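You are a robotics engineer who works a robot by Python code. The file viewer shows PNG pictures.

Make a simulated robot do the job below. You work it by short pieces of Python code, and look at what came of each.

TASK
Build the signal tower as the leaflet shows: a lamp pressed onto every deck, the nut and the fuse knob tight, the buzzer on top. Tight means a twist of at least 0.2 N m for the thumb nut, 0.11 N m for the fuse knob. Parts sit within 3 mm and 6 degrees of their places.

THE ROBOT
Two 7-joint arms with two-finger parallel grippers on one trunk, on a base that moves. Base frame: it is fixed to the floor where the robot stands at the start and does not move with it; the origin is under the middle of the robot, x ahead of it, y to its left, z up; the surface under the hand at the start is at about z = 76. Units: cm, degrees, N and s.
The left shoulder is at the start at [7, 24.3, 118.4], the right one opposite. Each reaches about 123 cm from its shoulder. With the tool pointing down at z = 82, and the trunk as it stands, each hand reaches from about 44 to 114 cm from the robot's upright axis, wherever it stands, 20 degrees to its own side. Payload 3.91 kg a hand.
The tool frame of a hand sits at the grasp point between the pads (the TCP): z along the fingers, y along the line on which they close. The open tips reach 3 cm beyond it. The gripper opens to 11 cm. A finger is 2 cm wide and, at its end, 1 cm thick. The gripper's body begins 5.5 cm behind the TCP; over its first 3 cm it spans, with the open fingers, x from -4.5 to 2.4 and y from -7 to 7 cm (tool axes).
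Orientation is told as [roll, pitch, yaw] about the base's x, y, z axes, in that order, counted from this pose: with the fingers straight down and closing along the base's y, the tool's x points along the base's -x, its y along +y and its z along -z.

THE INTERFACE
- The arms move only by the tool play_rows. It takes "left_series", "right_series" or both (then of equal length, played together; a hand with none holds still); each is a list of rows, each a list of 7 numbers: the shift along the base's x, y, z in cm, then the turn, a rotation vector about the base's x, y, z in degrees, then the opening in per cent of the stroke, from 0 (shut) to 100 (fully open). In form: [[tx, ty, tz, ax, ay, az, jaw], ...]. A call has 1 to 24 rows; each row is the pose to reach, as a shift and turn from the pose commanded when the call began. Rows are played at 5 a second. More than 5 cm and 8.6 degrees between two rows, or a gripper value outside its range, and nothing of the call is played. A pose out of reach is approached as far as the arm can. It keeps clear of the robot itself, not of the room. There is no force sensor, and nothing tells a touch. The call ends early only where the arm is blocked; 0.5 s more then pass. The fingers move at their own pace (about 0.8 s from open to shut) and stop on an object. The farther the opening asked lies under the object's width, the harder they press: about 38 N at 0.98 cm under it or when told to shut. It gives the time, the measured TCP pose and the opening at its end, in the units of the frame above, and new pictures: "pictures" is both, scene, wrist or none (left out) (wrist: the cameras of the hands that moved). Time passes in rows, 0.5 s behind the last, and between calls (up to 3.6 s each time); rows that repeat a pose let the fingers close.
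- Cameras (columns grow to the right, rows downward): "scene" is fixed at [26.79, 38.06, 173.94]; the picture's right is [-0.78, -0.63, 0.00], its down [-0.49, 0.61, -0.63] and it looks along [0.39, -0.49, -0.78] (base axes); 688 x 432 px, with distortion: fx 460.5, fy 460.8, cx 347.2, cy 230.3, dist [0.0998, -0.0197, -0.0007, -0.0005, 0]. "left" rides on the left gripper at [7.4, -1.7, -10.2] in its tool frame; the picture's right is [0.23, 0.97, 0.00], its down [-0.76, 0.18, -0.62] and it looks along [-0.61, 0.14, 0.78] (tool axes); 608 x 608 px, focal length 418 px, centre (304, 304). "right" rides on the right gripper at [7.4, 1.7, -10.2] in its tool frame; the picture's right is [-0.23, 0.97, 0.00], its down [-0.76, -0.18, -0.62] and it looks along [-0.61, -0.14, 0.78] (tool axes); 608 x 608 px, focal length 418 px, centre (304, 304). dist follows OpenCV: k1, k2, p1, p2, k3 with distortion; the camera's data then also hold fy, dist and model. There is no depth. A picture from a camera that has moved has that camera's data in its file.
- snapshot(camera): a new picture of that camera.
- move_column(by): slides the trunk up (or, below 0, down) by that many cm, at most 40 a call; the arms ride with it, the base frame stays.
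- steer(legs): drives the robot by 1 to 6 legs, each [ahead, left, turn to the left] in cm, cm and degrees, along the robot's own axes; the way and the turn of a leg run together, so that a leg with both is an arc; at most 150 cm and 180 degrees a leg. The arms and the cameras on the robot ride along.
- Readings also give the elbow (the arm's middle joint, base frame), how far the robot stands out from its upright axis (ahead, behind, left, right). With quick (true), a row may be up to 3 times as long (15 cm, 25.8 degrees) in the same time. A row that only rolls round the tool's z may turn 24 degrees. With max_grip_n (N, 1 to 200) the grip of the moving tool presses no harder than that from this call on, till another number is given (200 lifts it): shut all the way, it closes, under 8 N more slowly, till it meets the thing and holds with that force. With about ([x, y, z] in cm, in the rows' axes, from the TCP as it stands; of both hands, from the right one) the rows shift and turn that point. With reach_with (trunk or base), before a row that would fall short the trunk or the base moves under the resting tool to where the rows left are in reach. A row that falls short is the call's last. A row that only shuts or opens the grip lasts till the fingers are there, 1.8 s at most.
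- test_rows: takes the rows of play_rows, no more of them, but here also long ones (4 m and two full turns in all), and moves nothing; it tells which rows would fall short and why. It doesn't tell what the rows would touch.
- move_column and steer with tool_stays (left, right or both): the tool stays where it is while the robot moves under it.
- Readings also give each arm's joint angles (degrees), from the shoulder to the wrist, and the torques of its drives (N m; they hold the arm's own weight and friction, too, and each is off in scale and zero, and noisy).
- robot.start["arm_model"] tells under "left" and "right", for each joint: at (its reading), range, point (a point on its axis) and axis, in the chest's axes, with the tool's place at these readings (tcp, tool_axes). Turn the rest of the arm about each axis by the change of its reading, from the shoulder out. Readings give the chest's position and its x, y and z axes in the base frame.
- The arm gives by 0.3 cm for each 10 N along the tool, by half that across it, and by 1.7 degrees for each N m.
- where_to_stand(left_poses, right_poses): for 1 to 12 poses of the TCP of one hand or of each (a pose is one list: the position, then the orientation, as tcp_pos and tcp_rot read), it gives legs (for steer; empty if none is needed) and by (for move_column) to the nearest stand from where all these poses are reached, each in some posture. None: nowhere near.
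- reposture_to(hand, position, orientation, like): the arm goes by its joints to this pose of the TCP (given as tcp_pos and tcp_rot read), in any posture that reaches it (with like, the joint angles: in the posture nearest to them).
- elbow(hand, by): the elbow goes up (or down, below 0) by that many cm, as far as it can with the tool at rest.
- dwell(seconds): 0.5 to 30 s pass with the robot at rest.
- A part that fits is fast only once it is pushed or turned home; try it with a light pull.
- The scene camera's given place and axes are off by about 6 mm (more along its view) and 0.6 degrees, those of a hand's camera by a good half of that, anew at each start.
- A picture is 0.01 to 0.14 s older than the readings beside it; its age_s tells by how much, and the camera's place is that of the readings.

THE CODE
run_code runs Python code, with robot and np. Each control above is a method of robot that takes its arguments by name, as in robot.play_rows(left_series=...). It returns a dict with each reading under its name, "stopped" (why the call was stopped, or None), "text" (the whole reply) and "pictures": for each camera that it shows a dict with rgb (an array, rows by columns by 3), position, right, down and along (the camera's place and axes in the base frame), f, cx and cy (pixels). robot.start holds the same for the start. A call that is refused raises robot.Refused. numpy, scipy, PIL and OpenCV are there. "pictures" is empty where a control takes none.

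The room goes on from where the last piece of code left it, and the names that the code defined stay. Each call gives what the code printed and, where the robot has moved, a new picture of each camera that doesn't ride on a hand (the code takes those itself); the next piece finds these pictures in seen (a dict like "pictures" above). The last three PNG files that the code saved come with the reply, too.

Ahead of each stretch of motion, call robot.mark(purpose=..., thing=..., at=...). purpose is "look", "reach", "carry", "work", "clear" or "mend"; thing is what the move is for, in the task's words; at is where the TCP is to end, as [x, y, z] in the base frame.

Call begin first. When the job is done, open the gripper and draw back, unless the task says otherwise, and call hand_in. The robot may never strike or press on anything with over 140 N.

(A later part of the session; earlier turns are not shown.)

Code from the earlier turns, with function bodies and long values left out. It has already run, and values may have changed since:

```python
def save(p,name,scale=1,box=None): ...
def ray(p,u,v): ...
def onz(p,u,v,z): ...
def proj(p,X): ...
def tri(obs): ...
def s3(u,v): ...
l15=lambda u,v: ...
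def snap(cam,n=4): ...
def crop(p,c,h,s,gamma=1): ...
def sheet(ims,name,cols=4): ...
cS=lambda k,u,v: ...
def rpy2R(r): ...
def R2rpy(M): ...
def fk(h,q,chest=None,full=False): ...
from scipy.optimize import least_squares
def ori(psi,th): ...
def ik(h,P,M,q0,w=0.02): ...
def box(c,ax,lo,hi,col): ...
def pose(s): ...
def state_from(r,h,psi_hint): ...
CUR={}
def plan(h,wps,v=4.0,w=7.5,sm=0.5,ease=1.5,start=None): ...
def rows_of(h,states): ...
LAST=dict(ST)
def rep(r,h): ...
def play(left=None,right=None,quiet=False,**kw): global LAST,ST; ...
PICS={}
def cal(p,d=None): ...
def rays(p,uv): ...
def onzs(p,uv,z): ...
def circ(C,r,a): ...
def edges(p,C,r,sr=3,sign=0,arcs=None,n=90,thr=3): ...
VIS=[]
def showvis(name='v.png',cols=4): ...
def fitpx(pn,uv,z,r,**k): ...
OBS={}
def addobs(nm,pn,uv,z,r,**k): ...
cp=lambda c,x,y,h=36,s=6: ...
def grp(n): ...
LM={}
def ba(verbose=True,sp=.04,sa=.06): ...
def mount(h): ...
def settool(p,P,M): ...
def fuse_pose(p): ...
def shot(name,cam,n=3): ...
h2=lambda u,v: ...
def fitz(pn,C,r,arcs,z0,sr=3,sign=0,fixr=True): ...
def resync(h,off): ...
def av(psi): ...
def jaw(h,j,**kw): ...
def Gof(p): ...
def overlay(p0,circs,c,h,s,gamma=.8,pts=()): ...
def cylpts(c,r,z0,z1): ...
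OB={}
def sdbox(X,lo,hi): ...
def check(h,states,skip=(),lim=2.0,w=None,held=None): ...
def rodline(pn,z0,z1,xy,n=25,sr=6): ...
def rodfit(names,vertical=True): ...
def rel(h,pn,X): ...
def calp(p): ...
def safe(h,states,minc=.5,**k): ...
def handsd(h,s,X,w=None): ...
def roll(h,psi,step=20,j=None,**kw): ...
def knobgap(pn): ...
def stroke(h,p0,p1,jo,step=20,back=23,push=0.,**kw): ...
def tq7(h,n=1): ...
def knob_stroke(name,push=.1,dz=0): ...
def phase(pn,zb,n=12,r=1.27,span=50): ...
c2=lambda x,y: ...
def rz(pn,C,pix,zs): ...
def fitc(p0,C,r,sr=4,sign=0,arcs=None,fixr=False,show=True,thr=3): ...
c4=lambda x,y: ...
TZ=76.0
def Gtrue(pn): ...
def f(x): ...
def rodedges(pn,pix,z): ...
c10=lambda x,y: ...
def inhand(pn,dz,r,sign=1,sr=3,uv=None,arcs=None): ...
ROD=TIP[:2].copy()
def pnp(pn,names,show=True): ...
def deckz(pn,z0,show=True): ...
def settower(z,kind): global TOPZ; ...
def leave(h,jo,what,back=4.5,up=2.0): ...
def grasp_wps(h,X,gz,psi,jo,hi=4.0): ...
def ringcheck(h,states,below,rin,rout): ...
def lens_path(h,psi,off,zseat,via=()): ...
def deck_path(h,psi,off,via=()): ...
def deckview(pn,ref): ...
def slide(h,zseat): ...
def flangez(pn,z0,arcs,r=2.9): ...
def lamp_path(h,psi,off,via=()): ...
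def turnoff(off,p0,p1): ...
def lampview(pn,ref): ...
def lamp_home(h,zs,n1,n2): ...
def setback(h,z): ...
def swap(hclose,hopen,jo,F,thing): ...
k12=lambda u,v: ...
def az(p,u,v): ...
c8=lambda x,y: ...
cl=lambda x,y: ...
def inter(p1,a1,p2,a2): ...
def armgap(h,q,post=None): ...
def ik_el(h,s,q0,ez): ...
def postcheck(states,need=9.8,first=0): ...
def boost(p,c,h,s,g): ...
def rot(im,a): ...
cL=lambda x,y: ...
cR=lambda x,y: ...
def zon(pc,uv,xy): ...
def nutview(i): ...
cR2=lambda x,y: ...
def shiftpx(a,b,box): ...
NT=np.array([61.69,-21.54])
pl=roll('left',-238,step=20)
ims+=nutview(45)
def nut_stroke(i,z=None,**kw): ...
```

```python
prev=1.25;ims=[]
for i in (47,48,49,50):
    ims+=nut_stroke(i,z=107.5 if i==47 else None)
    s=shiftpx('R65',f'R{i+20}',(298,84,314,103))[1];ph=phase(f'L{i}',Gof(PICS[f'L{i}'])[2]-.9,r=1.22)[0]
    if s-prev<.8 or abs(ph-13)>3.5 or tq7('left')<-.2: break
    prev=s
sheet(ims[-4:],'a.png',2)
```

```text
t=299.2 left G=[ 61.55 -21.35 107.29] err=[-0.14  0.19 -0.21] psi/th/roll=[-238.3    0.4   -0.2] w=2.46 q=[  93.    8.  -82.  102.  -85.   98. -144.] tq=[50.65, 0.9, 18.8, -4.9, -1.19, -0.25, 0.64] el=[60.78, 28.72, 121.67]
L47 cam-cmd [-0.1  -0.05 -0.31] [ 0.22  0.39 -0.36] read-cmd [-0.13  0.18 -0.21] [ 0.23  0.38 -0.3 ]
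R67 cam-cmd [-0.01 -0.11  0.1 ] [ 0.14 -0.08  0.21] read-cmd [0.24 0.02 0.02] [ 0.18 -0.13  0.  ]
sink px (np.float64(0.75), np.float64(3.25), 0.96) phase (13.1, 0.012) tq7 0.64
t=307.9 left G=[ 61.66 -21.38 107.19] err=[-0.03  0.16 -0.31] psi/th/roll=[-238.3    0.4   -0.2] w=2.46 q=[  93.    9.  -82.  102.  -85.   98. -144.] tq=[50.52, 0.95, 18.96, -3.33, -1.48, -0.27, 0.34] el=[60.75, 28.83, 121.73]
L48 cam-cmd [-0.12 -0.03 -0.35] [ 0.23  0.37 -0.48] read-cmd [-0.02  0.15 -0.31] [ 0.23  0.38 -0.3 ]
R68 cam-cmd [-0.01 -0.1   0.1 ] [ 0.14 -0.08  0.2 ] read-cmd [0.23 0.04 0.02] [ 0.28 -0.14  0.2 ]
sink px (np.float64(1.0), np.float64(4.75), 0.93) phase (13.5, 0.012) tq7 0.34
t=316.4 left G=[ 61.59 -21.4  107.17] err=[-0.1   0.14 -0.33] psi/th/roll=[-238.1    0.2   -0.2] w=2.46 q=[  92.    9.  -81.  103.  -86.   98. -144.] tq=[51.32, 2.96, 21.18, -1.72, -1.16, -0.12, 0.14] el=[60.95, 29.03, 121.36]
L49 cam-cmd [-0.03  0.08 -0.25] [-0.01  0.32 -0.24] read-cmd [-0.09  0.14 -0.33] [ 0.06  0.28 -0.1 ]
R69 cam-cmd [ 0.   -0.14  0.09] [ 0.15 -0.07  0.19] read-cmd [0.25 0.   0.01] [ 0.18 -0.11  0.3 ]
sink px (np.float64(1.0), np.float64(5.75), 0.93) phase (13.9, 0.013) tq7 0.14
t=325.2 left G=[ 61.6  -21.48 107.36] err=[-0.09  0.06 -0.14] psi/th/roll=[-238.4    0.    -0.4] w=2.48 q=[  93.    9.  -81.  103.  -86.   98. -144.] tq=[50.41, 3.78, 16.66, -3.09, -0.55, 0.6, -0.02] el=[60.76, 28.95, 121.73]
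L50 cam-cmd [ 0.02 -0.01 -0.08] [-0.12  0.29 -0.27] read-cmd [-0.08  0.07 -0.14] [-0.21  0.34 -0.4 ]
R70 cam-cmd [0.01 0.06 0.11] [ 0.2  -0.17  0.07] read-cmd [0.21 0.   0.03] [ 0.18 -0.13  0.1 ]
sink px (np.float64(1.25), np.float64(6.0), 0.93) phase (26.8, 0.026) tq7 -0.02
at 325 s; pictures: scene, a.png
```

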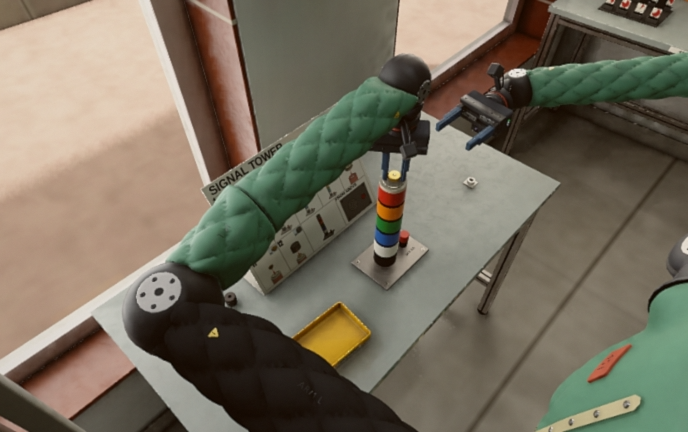

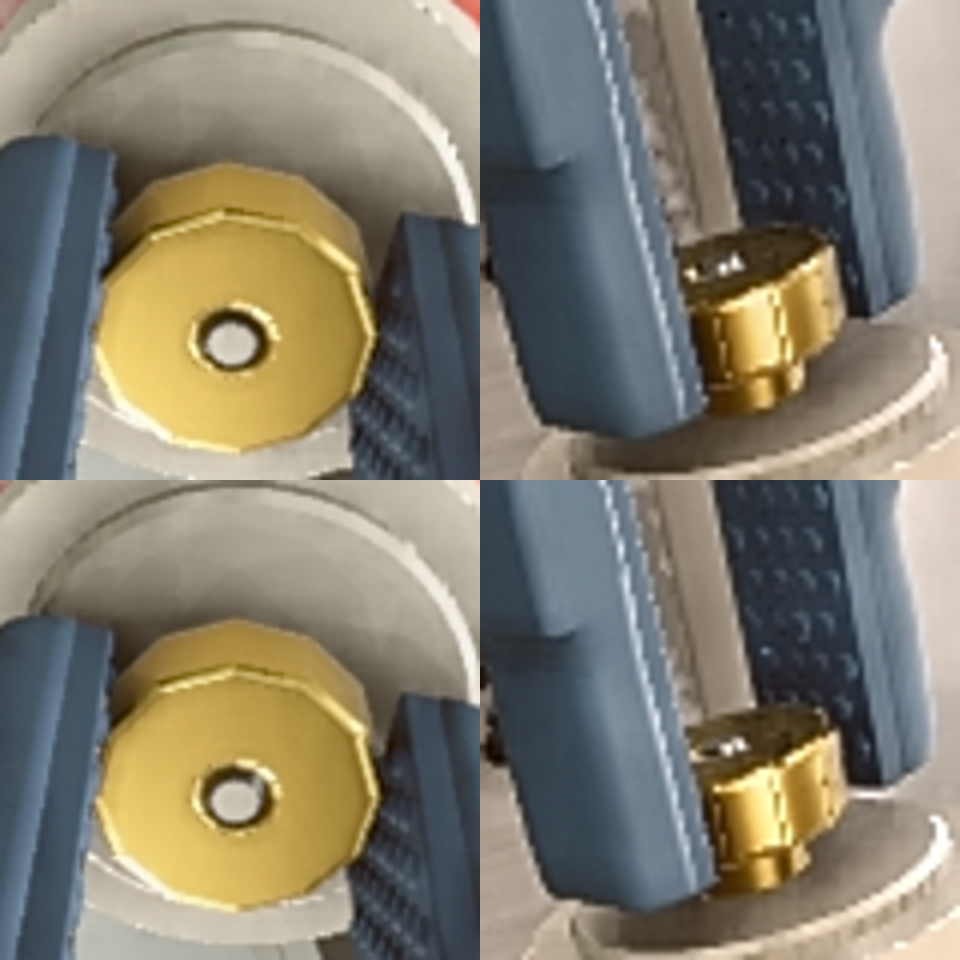

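```python
s=CUR['left'].copy()
play(left=[s,s]+roll('left',-256,step=6),max_grip_n=30)
ims=nutview(51);sheet(ims,'a.png',2)
print(LAST['left_tcp_rot'],shiftpx('R70','R71',(303,86,316,104)))
for k in('L49','L50','L51'):
    p=PICS[k];pc=cal(p);C,r,c=fitc(p,Gof(p)+[0,0,-.1],1.23,sr=5,arcs=[(p['cur'][3]+130,p['cur'][3]+260)],show=False)
    E=edges(pc,C,r,3,0,[(p['cur'][3]+125,p['cur'][3]+265)],n=360);W=onzs(pc,E,C[2])[:,:2]-C[:2];an=np.arctan2(W[:,1],W[:,0]);rr=np.linalg.norm(W,axis=1)
    A=np.stack([np.ones_like(an),np.cos(an),np.sin(an),np.cos(12*an),np.sin(12*an)],1);c=np.linalg.lstsq(A,rr,rcond=None)[0];print(k,'world phase',(np.degrees(np.arctan2(c[4],c[3]))/12%30).round(1),np.hypot(*c[3:]).round(3))
```

```text
t=326.7 left G=[ 61.57 -21.45 107.38] err=[-0.12  0.09 -0.12] psi/th/roll=[-255.6    0.1   -0.4] w=2.49 q=[  92.    8.  -81.  102.  -86.   98. -161.] tq=[48.5, 3.14, 17.21, -0.5, -0.26, 0.9, -0.22] el=[61.09, 28.5, 121.33]
L51 cam-cmd [ 0.01  0.02 -0.21] [0.14 0.29 0.34] read-cmd [-0.11  0.09 -0.12] [-0.    0.41  0.4 ]
R71 cam-cmd [0.04 0.08 0.12] [ 0.19 -0.17  0.08] read-cmd [0.24 0.03 0.03] [ 0.18 -0.13  0.1 ]
[-0.4, 0.1, -75.6] (np.float64(0.0), np.float64(0.25), 0.93)
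L49 world phase 14.4 0.025
L50 world phase 15.0 0.016
L51 world phase 16.3 0.012
at 327 s; pictures: scene, a.png
```

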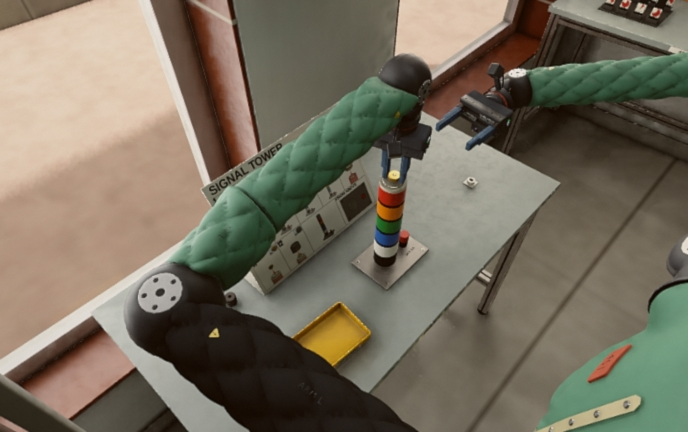

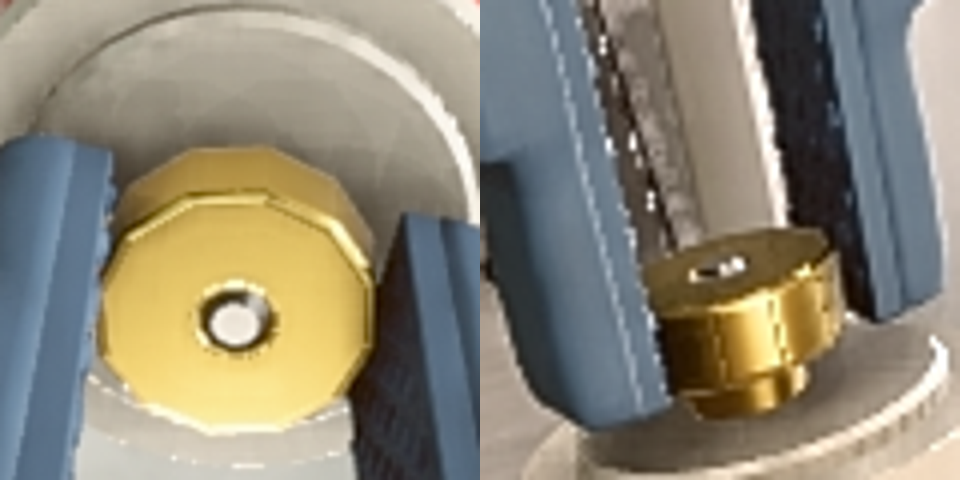

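```python
OB['tower']=np.vstack([cylpts(ROD,2.9,TZ,105.9),cylpts(ROD,1.25,105.9,107.35)]);TOPZ=107.4
g=CUR['left'];robot.mark(purpose='clear',thing='thumb nut',at=[g[0],g[1],112.5]);jaw('left',38,quiet=True)
B=LM['buzzer']
pl=plan('left',[[g[0],g[1]+.3,110.6,-250,0,42,2.2],[61.3,-11,110,-228,0,60],[B[0],B[1]-3,92,-185,0,72],[B[0],B[1],85.5,-175,0,72,3]]);safe('left',pl,minc=.4);postcheck(pl)
print(robot.test_rows(left_series=rows_of('left',pl))['text'])
robot.mark(purpose='reach',thing='buzzer',at=[B[0],B[1],80])
play(left=pl);save(shot('L52','left'),'l.png',1.5);crop(shot('R72','right'),(305,105),55,6,.9).save('r.png')
```

```text
clearance left 18 rows {('tower', 'finger'): (0.8, 0), ('rod', 'finger'): (1.74, 0)}
post gaps [20.7, 18.6, 14.6, 13.3, 15.4, 17.5, 18.9, 19.1, 18.7, 18.6]
every row is in reach
t=331.7 left G=[61.07 22.29 85.46] err=[-0.01  0.16 -0.04] psi/th/roll=[-175.1    0.4   -0.1] w=7.91 q=[  77.   57.  -89.  125. -101.   86. -107.] tq=[37.3, 5.11, 15.74, 3.88, 0.08, 0.24, -0.06] el=[38.87, 67.44, 111.28]
L52 cam-cmd [ 0.12  0.01 -0.09] [-0.04  0.37 -0.27] read-cmd [ 0.01  0.16 -0.04] [-0.13  0.39 -0.1 ]
R72 cam-cmd [0.04 0.06 0.1 ] [ 0.2  -0.16  0.08] read-cmd [0.25 0.01 0.02] [ 0.28 -0.14  0.1 ]
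at 332 s; pictures: scene, l.png, r.png
```

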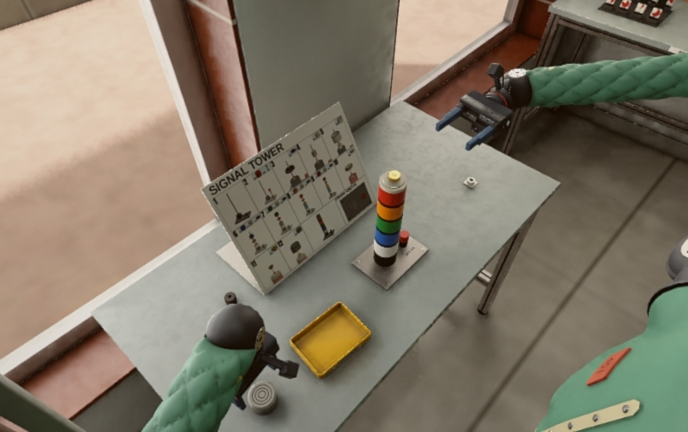

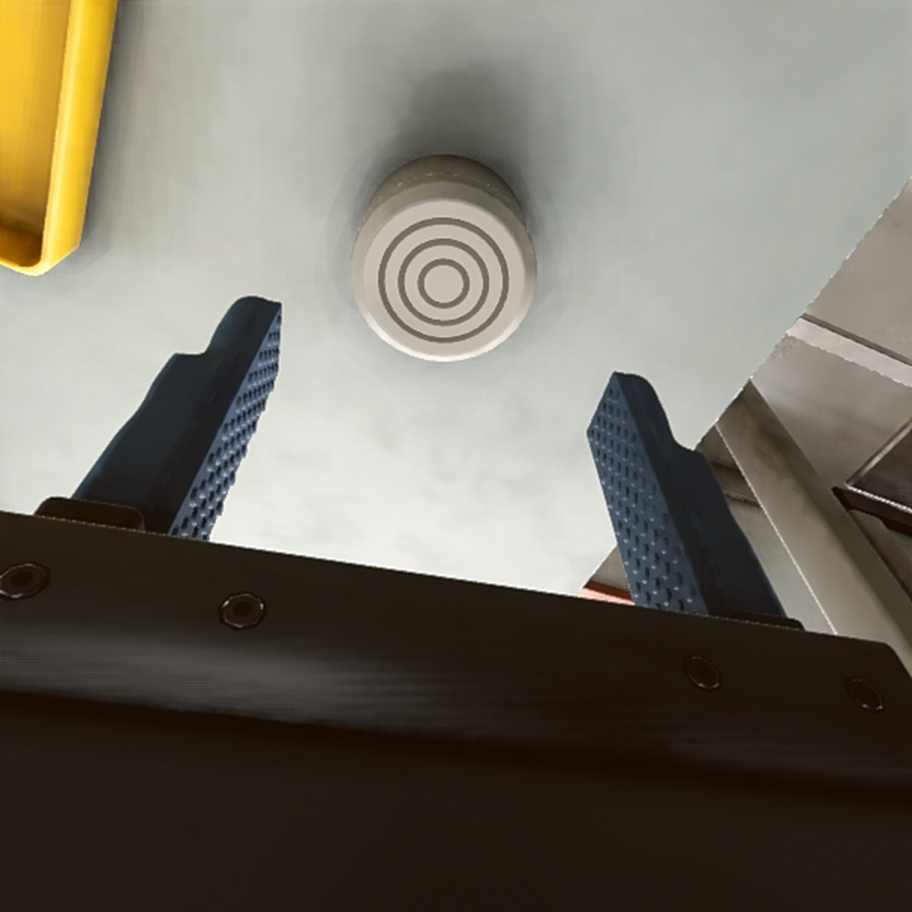

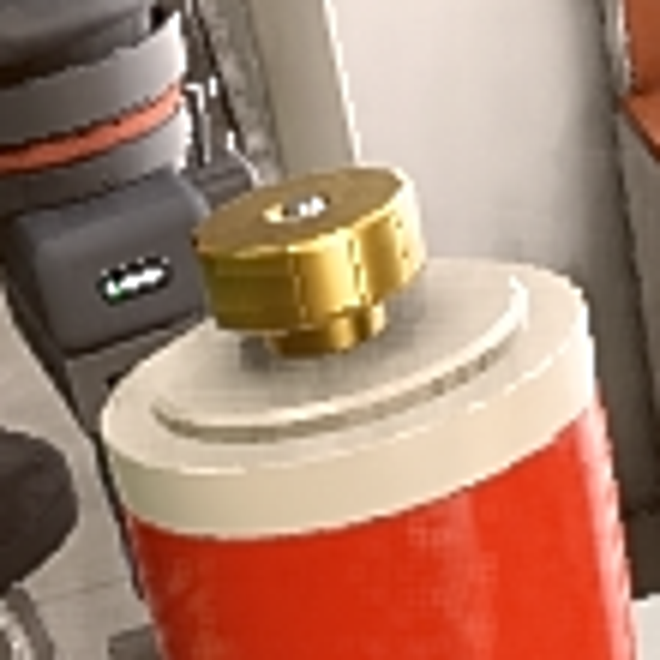

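```python
addobs('buzzer','L52',l15(444,283),79.2,.72,sr=1.5,sign=-1);OBS[('buzzer','S0')]=np.array(cS('buzzer',540-360,908-720))
X,e=tri([(cal(PICS['L52']),*OBS[('buzzer','L52')]),(cal(PICS['S0']),*OBS[('buzzer','S0')])]);print(X,e)
Cb,rb,_=fitc(PICS['L52'],[X[0],X[1],76.0],2.85,sr=5,arcs=[(-215,-110)],fixr=True);print('bottom',Cb,rb)
print('top rim',fitc(PICS['L52'],[X[0],X[1],X[2]-.4],2.85,sr=4,arcs=[(-110,-50),(60,130)])[:2])
for z in (78.8,79.,79.2,79.4): print(z,onz(cal(PICS['L52']),*OBS[('buzzer','L52')],z))
showvis()
```

```text
few edges
buzzer L52 [61.04 22.1  79.2 ] 0.72 [295.83 188.5 ]
[60.93 22.08 79.4 ] [array([ 0.2, -0.6]), array([-0.1, -0.1])]
bottom [60.85 22.03 76.  ] 2.85
top rim (array([60.98, 22.09, 79.  ]), 2.910133365255069)
78.8 [61.2  22.15 78.8 ]
79.0 [61.12 22.13 79.  ]
79.2 [61.04 22.1  79.2 ]
79.4 [60.96 22.08 79.4 ]
at 332 s; pictures: v.png
```

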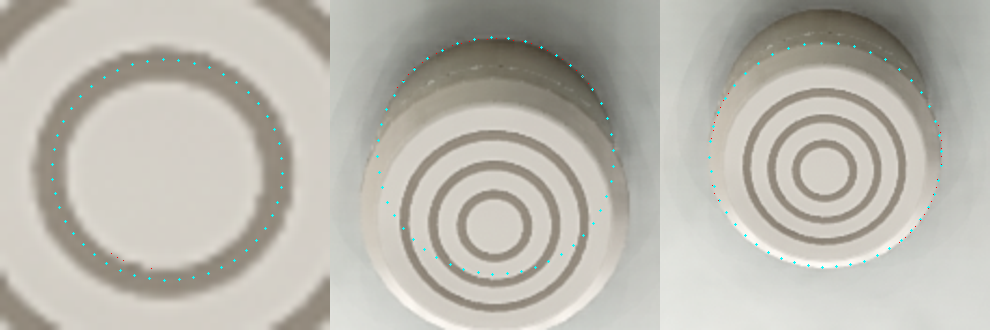

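```python
T=rel('left','L52',[60.93,22.07,78.0]);T[2]=78.1;print(T);del OB['buzzer']
play(left=safe('left',plan('left',[[*T[:2],81,-175,0,70,2.2],[*T,-175,0,68,1.4]])),quiet=True);jaw('left',0,max_grip_n=25)
p=shot('L53','left');ib=inhand('L53',1.45,.8,sign=1,sr=2.5);print(ib,inhand('L53',1.45,1.52,sign=1,sr=2.5));showvis()
assert 5.5<LAST['left_width']<6
robot.mark(purpose='carry',thing='buzzer',at=[ROD[0],ROD[1],109.5])
BT=np.array([61.65,-21.54])
pl=plan('left',[[*T[:2],83,-175,0,0,2.5],[61.3,-8,108,-165,0,0],[61.6,-16,111.2,-160,0,0,3],[*BT,111,-160,0,0,2],[*BT,108.5,-160,0,0,1.0]],sm=.45)
safe('left',pl,w=5.8,held=(2.9,2.15,1.5));postcheck(pl)
for s in pl:
    d=np.linalg.norm(s[:2]-ROD);assert d<.4 or d>6.3 or s[2]-2.15>107.9,(s,d)
play(left=pl)
p=shot('L54','left');q=shot('R74','right');sheet([crop(p,(298,260),120,2.7,.8),crop(q,(305,95),65,5,.9)],'a.png',2)
```

```text
[60.88 21.99 78.1 ]
clearance left 6 rows {}
t=335.0 left G=[60.83 22.1  77.93] err=[-0.05  0.11 -0.17] psi/th/roll=[-175.3    0.     0. ] w=5.66 q=[  72.   56.  -92.  123. -108.   82. -107.] tq=[36.75, 8.3, 14.98, 4.42, 0.01, 0.07, -0.06] el=[39.03, 66.15, 107.83]
L53 cam-cmd [ 0.1   0.02 -0.11] [ 0.06  0.08 -0.19] read-cmd [-0.05  0.11 -0.17] [ 0.   0.  -0.3]
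(array([0.18, 0.04, 1.45]), 0.818, array([295.82, 290.4 ])) (array([0.18, 0.04, 1.45]), 1.432, array([295.83, 290.46]))
clearance left 22 rows {('tower', 'finger'): (1.57, 21)}
post gaps [18.1, 18.6, 18.7, 18.0, 16.4, 14.3, 13.6, 15.5, 18.4, 20.8, 20.8, 20.7]
t=340.4 left G=[ 61.6  -21.57 108.2 ] err=[-0.05 -0.03 -0.3 ] psi/th/roll=[-160.2    0.2    0.1] w=5.66 q=[ 94.   8. -81. 102. -84.  98. -66.] tq=[50.23, 0.58, 18.06, -0.01, 0.34, -0.06, 0.08] el=[61.1, 28.86, 122.17]
L54 cam-cmd [ 0.2   0.06 -0.15] [ 0.11  0.22 -0.1 ] read-cmd [-0.04 -0.03 -0.3 ] [ 0.03  0.22 -0.2 ]
R74 cam-cmd [0.04 0.07 0.1 ] [ 0.19 -0.16  0.08] read-cmd [0.24 0.01 0.02] [ 0.18 -0.13  0.1 ]
at 340 s; pictures: scene, v.png, a.png
```

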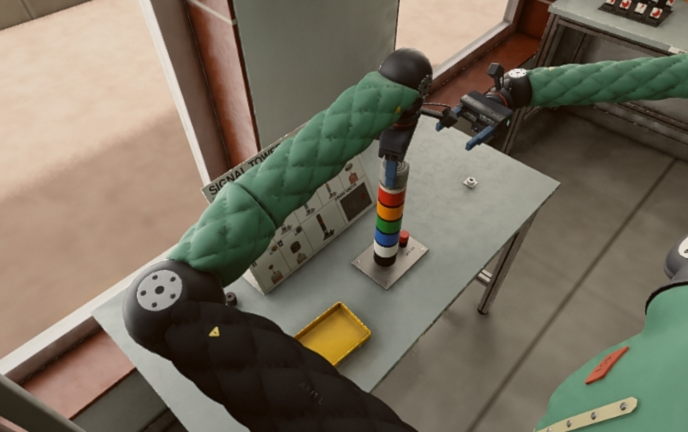

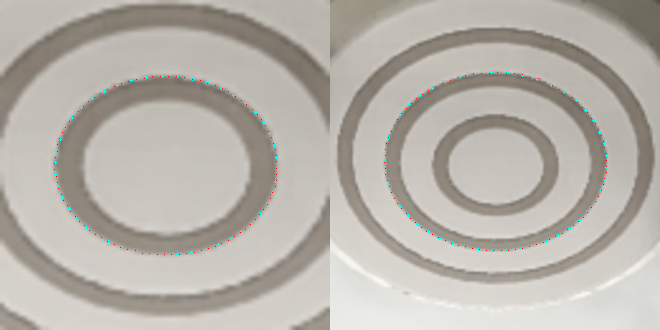

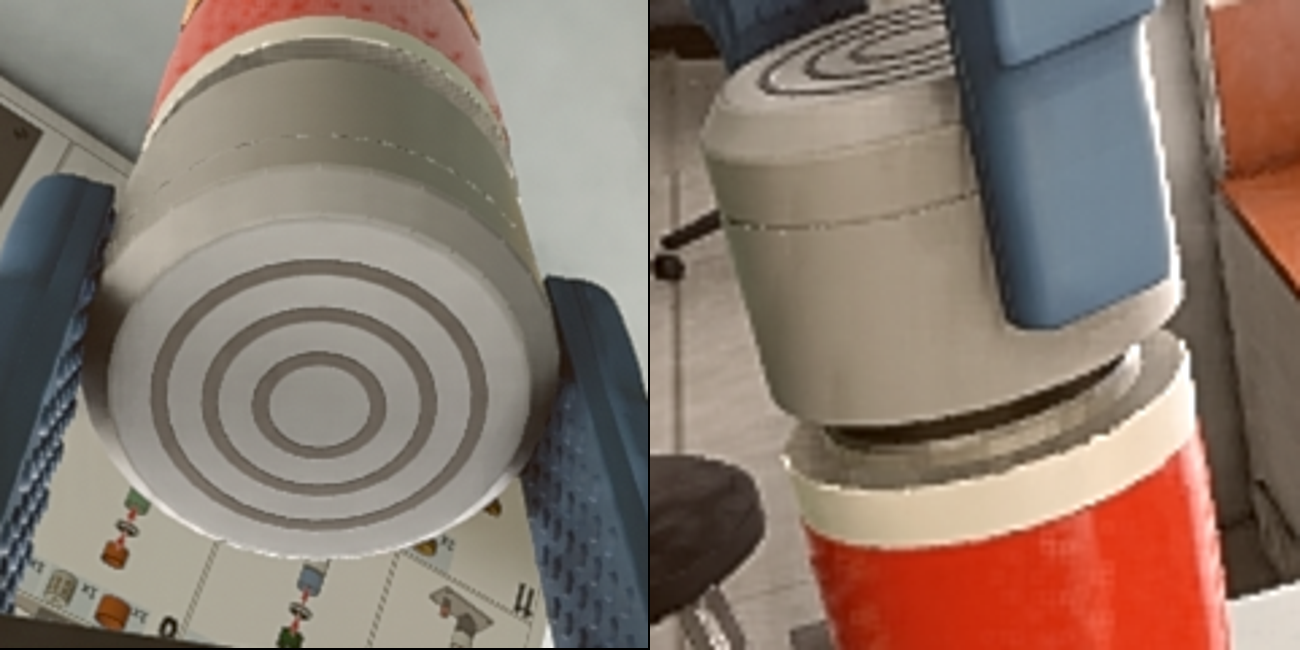

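```python
def cylfit(views,z0,r):
    "views: (picture, arcs, guess xy); joint fit of one level circle"
    Es=[]
    for pn,arcs,C0,sr in views:
        C,_,_=fitc(PICS[pn],[*C0,z0],r,sr=sr,arcs=arcs,fixr=True);Es.append((cal(PICS[pn]),edges(cal(PICS[pn]),C,r,1.75,0,arcs,n=180)))
    def f(x):
        o=[]
        for pc,E in Es:
            U=proj(pc,circ(x,r,np.linspace(0,6.283,1500)));o+=list(np.linalg.norm(E[:,None]-U[None],axis=2).min(1))
        return o
    so=least_squares(f,[*ROD,z0],loss='soft_l1',f_scale=.4,diff_step=1e-4);return so.x,np.mean(np.abs(so.fun)).round(2)
cl=lambda x,y:cp((298,260),x,y,120,2.7);cr=lambda x,y:cp((305,95),x-650,y,65,5)
def ptsfit(LP,RP,r,z0):
    Lc,Rc=cal(PICS['L54']),cal(PICS['R74'])
    def f(x):
        o=[]
        for pc,E in((Lc,LP),(Rc,RP)):
            U=proj(pc,circ(x,r,np.linspace(0,6.283,6000)));o+=list(np.linalg.norm(np.array(E)[:,None]-U[None],axis=2).min(1))
        return o
    so=least_squares(f,[*ROD,z0],diff_step=1e-4);return so.x,np.round(so.fun,1)
print('cap bottom',ptsfit([cl(150,122),cl(200,62),cl(260,30),cl(340,16),cl(420,37),cl(480,90)],[cr(803,525),cr(850,545),cr(920,547),cr(1020,525),cr(1120,480),cr(1190,425)],2.91,104.8))
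print('buzzer seam',ptsfit([cl(150,200),cl(230,150),cl(330,134),cl(430,158),cl(510,205)],[cr(725,220),cr(790,228),cr(880,218),cr(970,197)],2.9,108.6))
ib2=inhand('L54',1.5,1.43,sign=1,sr=2.5,uv=(295.8,290.4));print(ib2,Gof(PICS['L54']));VIS.clear()
print('buzzer top',tri([(cal(PICS['L54']),*ib2[2]),(cal(PICS['R74']),*cr(945,45))]))
```

```text
cap bottom (array([ 61.63, -21.49, 104.9 ]), array([0.8, 0.4, 1. , 0.2, 0.6, 0.5, 0.3, 0.5, 0.6, 0.1, 1. , 0. ]))
buzzer seam (array([ 61.65, -21.49, 108.86]), array([0.4, 0.2, 0.2, 1.2, 1.4, 0.4, 0.3, 0.1, 0.6]))
(array([0.13, 0.07, 1.5 ]), 1.422, array([295.82, 290.41])) [ 61.72 -21.52 108.28]
buzzer top (array([ 62.04, -21.43, 109.77]), [array([-2.1,  4. ]), array([-1.6,  2. ])])
at 340 s; pictures: none, as the robot has not moved
```

```python
BT=np.array([61.64,-21.54]);robot.mark(purpose='work',thing='buzzer',at=[BT[0],BT[1],109.5])
play(left=plan('left',[[*BT,107.8,-160,0,0,.4],[*BT,107.1,-160,0,0,.25]],sm=.2,ease=.7))
p=shot('L55','left');q=shot('R75','right');sheet([crop(p,(298,260),120,2.7,.8),crop(q,(305,95),65,5,.9)],'a.png',2)
print(shiftpx('R74','R75',(256,42,300,80)),inhand('L55',1.5,1.43,sign=1,sr=2.5,uv=(295.8,290.4)));VIS.clear()
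```

```text
t=341.8 left G=[ 61.7  -21.44 107.53] err=[0.06 0.1  0.43] psi/th/roll=[-160.2    0.1    0.1] w=5.66 q=[ 93.   8. -81. 102. -85.  98. -66.] tq=[40.58, 0.03, 10.06, 0.94, 0.49, 0.34, 0.02] el=[61.0, 28.73, 121.76]
L55 cam-cmd [0.12 0.03 0.41] [ 0.06  0.11 -0.17] read-cmd [0.06 0.1  0.43] [ 0.06  0.13 -0.2 ]
R75 cam-cmd [-0.    0.07  0.11] [ 0.19 -0.18  0.08] read-cmd [0.2  0.01 0.02] [ 0.18 -0.14  0.1 ]
(np.float64(3.25), np.float64(14.75), 0.9) (array([0.13, 0.06, 1.5 ]), 1.423, array([295.81, 290.39]))
at 342 s; pictures: scene, a.png
```

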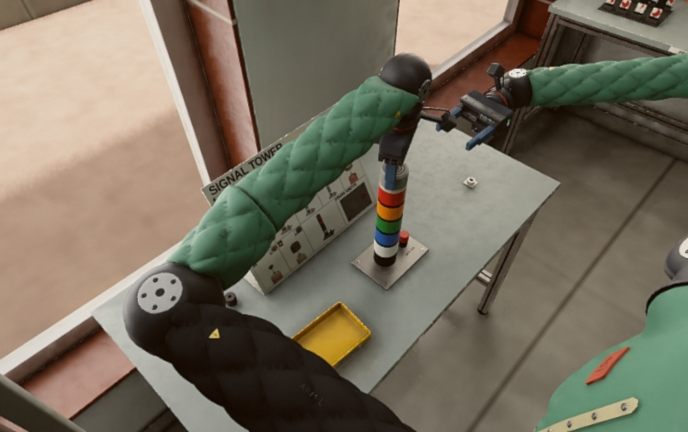

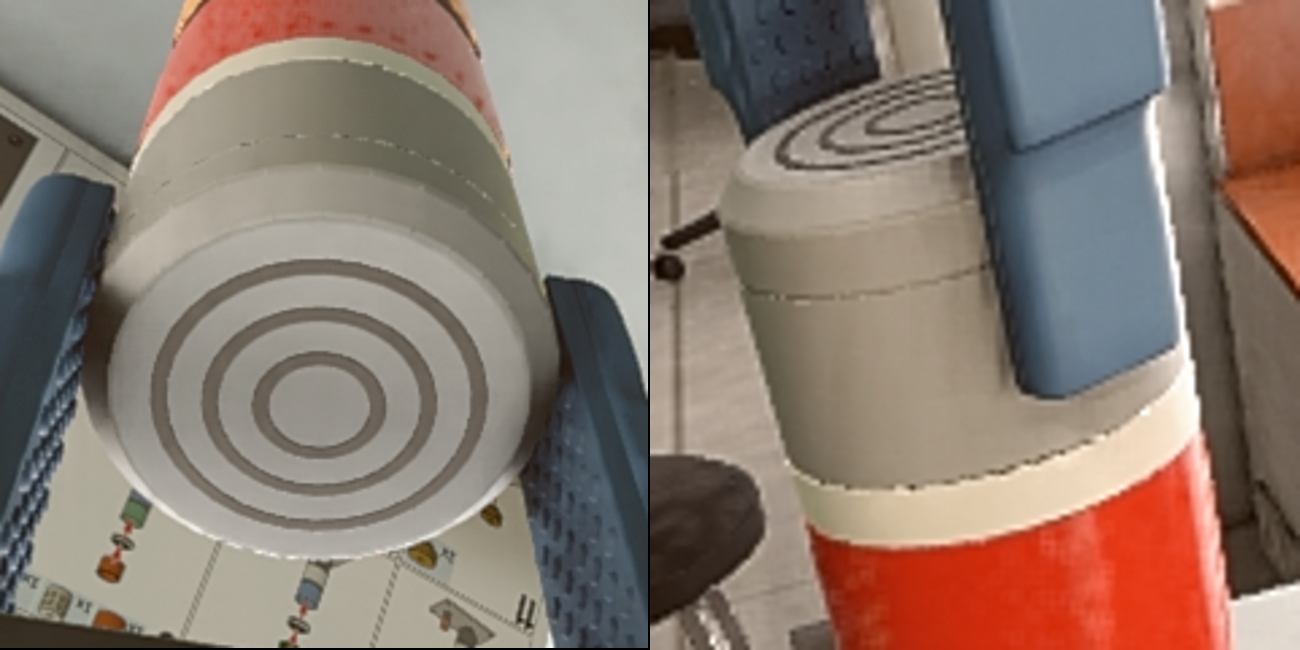

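```python
play(left=plan('left',[[*BT,107.88,-160,0,0,.4]],ease=.7))
p=shot('L56','left');q=shot('R76','right');sheet([crop(PICS['R75'],(295,110),40,7,.9),crop(q,(295,110),40,7,.9)],'a.png',2)
print(shiftpx('R75','R76',(259,56,303,94)))
```

```text
t=342.5 left G=[ 61.7  -21.45 107.53] err=[ 0.06  0.09 -0.35] psi/th/roll=[-160.2    0.2    0.2] w=5.66 q=[ 93.   8. -81. 102. -85.  98. -66.] tq=[51.29, 1.04, 18.11, -0.8, -0.19, -0.04, 0.32] el=[60.85, 28.5, 121.62]
L56 cam-cmd [ 0.13  0.02 -0.37] [ 0.14  0.2  -0.18] read-cmd [ 0.07  0.09 -0.35] [ 0.12  0.26 -0.2 ]
R76 cam-cmd [-0.05  0.04 -0.01] [ 0.2  -0.09  0.13] read-cmd [ 0.29 -0.02 -0.03] [ 0.28 -0.12  0.  ]
(np.float64(-1.25), np.float64(-0.75), 0.92)
at 343 s; pictures: scene, a.png
```

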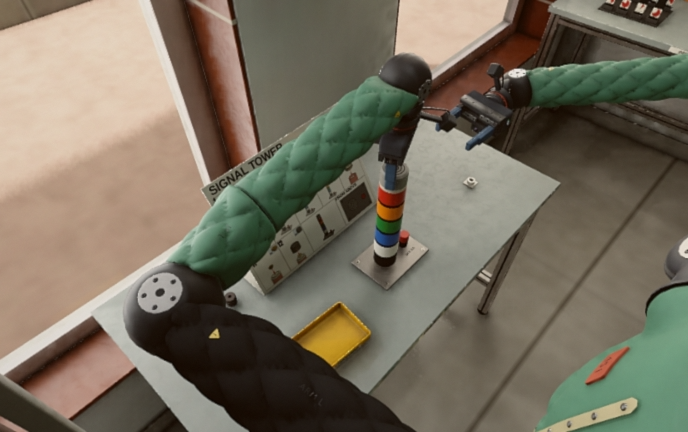

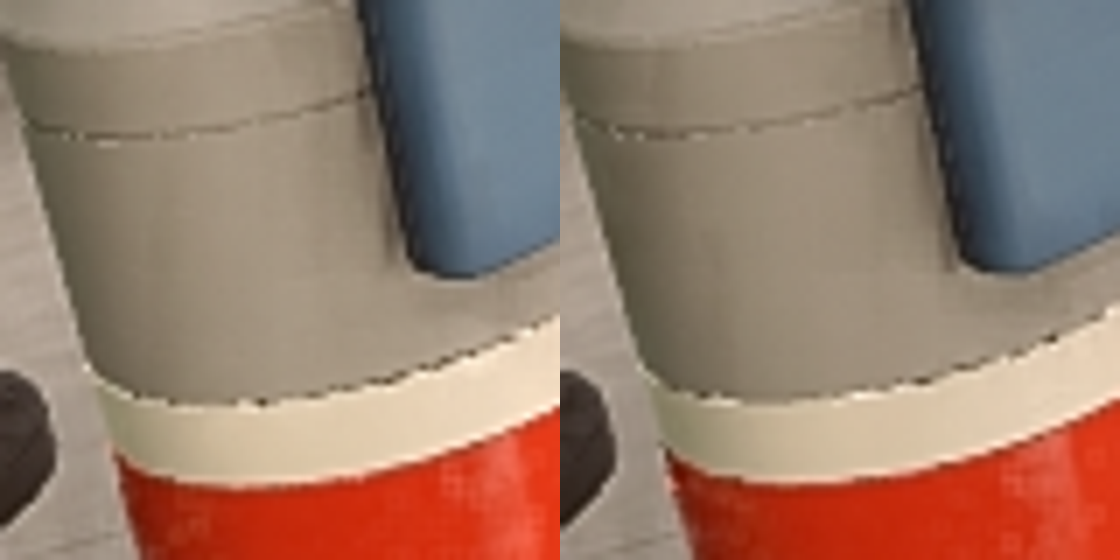

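```python
OB['tower']=cylpts(ROD,2.9,TZ,109.1)
pl=plan('left',[[*BT,107.75,-160,0,76],[*BT,113,-160,0,80,2.5],[55,-3,116,-160,0,80]],sm=.3)
robot.mark(purpose='clear',thing='buzzer',at=list(pose(pl[-1])[0]))
s=CUR['left'].copy();s[5]=76;play(left=[s],quiet=True)
pl=plan('left',[[*BT,112.5,-160,0,78,2.2],[55,-3,115.5,-160,0,80]],sm=.4);safe('left',pl);postcheck(pl)
print(robot.test_rows(left_series=rows_of('left',pl))['text'])
play(left=pl)
q=shot('R77','right');save(q,'r.png',2.4,(190,20,450,400));S=shot('S20','scene');save(S,'s.png',3,(150,90,560,420))
Rc=cal(q)
sheet([crop(PICS['S0'],c,40,4,.9) for c in((230,297),(470,182),(330,340),(400,250))]+[crop(S,c,40,4,.9) for c in((230,297),(470,182),(330,340),(400,250))],'a.png',4)
```

```text
clearance left 9 rows {('tower', 'finger'): (1.2, 0)}
post gaps [20.7, 20.6, 16.0, 13.7, 13.3, 13.3]
every row is in reach
t=345.9 left G=[ 55.11  -3.05 115.27] err=[ 0.11 -0.05 -0.23] psi/th/roll=[-160.2    0.1    0.1] w=8.75 q=[102.  28. -79. 122. -73.  98. -65.] tq=[46.03, -2.25, 17.61, -5.69, 0.06, 0.09, -0.1] el=[55.14, 46.81, 128.01]
R77 cam-cmd [-0.07  0.03 -0.01] [ 0.22 -0.1   0.13] read-cmd [ 0.25 -0.02 -0.03] [ 0.28 -0.12  0.  ]
at 346 s; pictures: scene, r.png, s.png, a.png
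```

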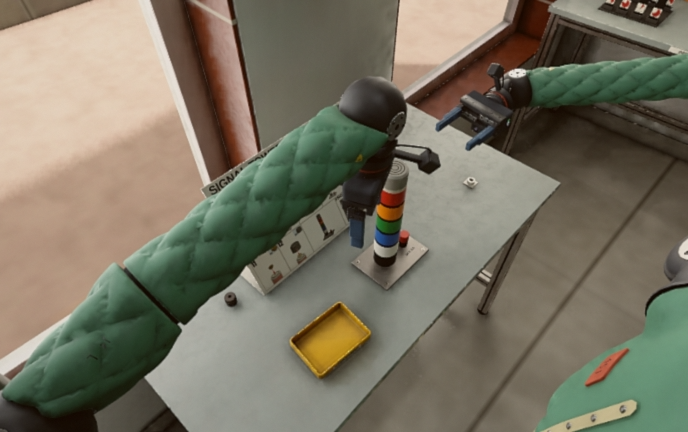

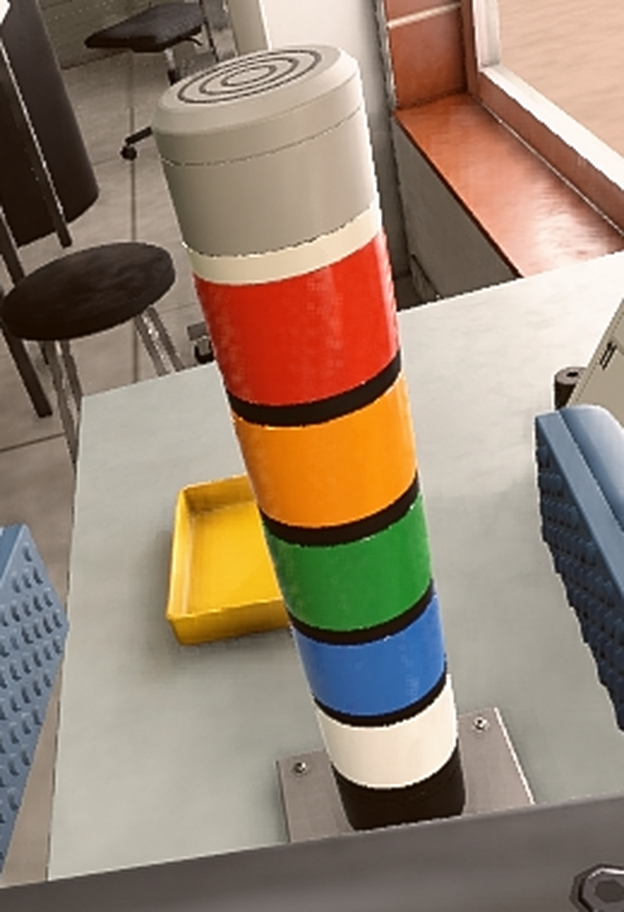

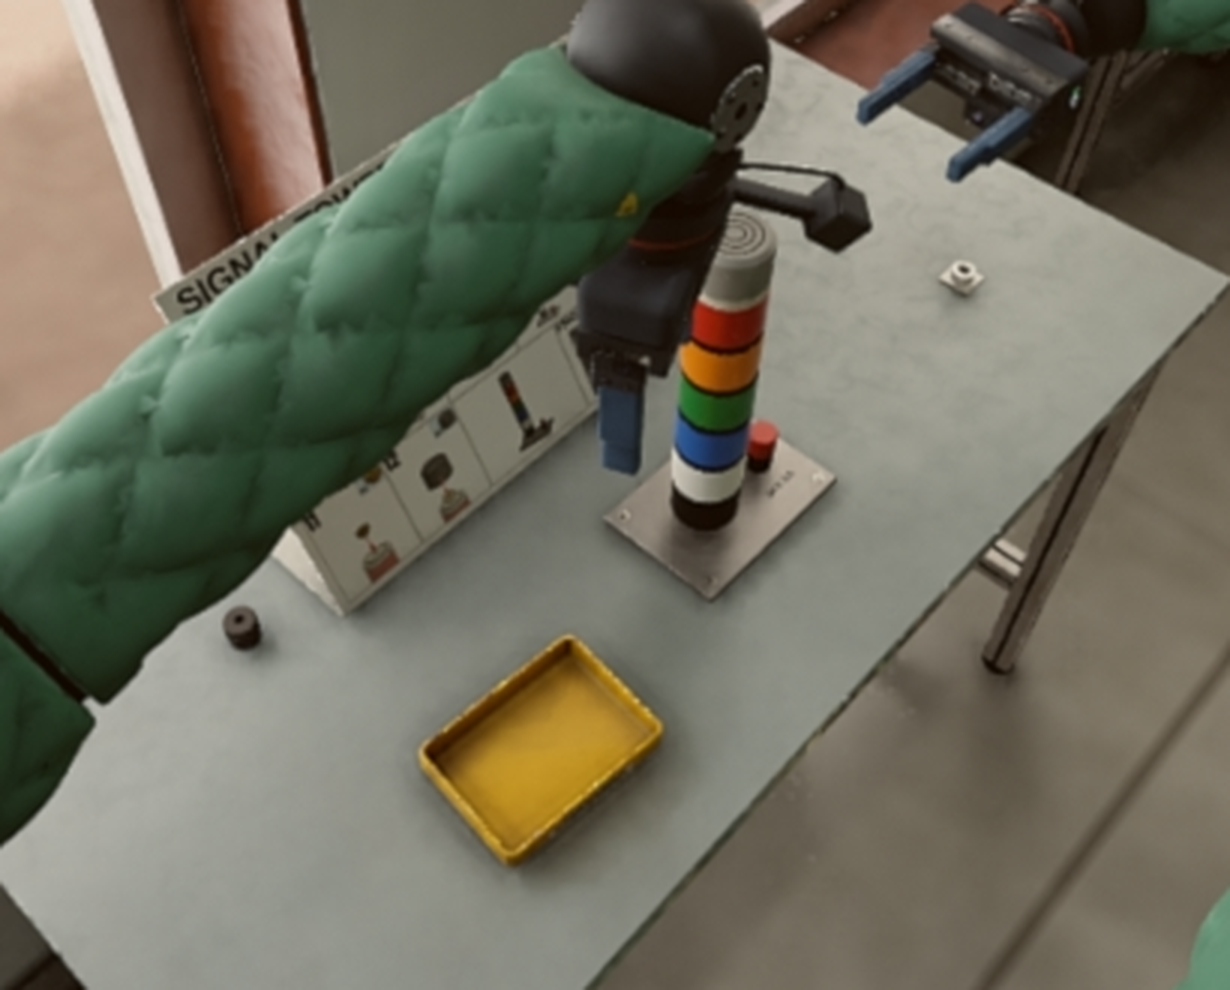

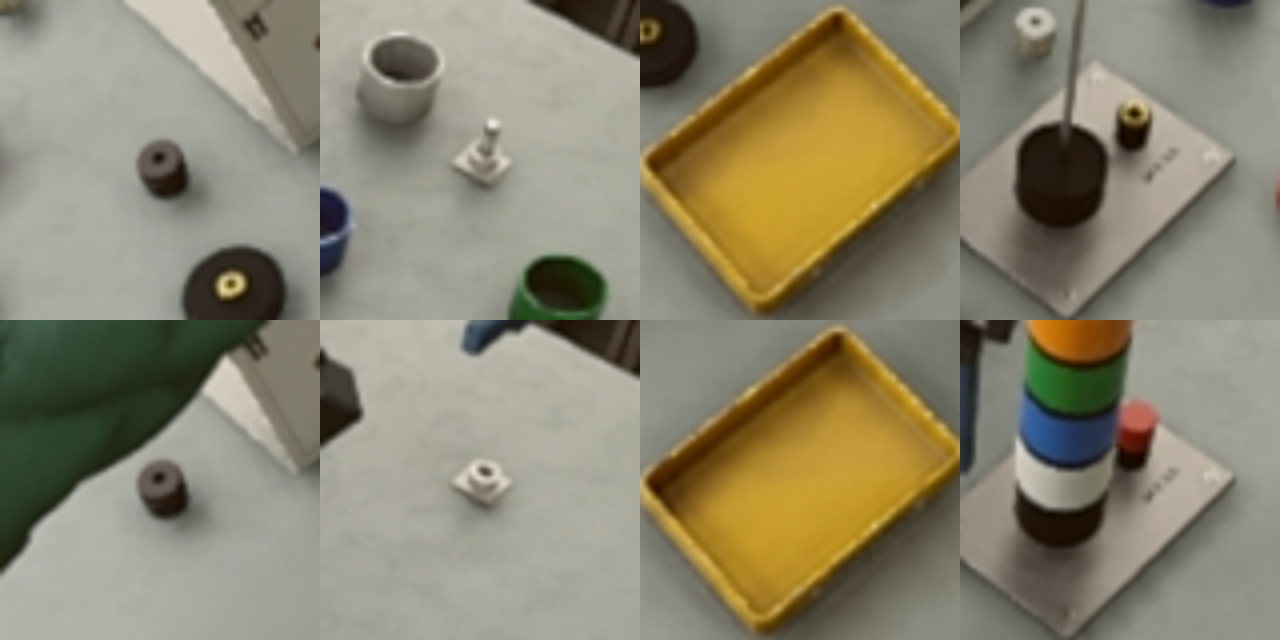

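Request:
hand_in()

```text
Handed in.
```

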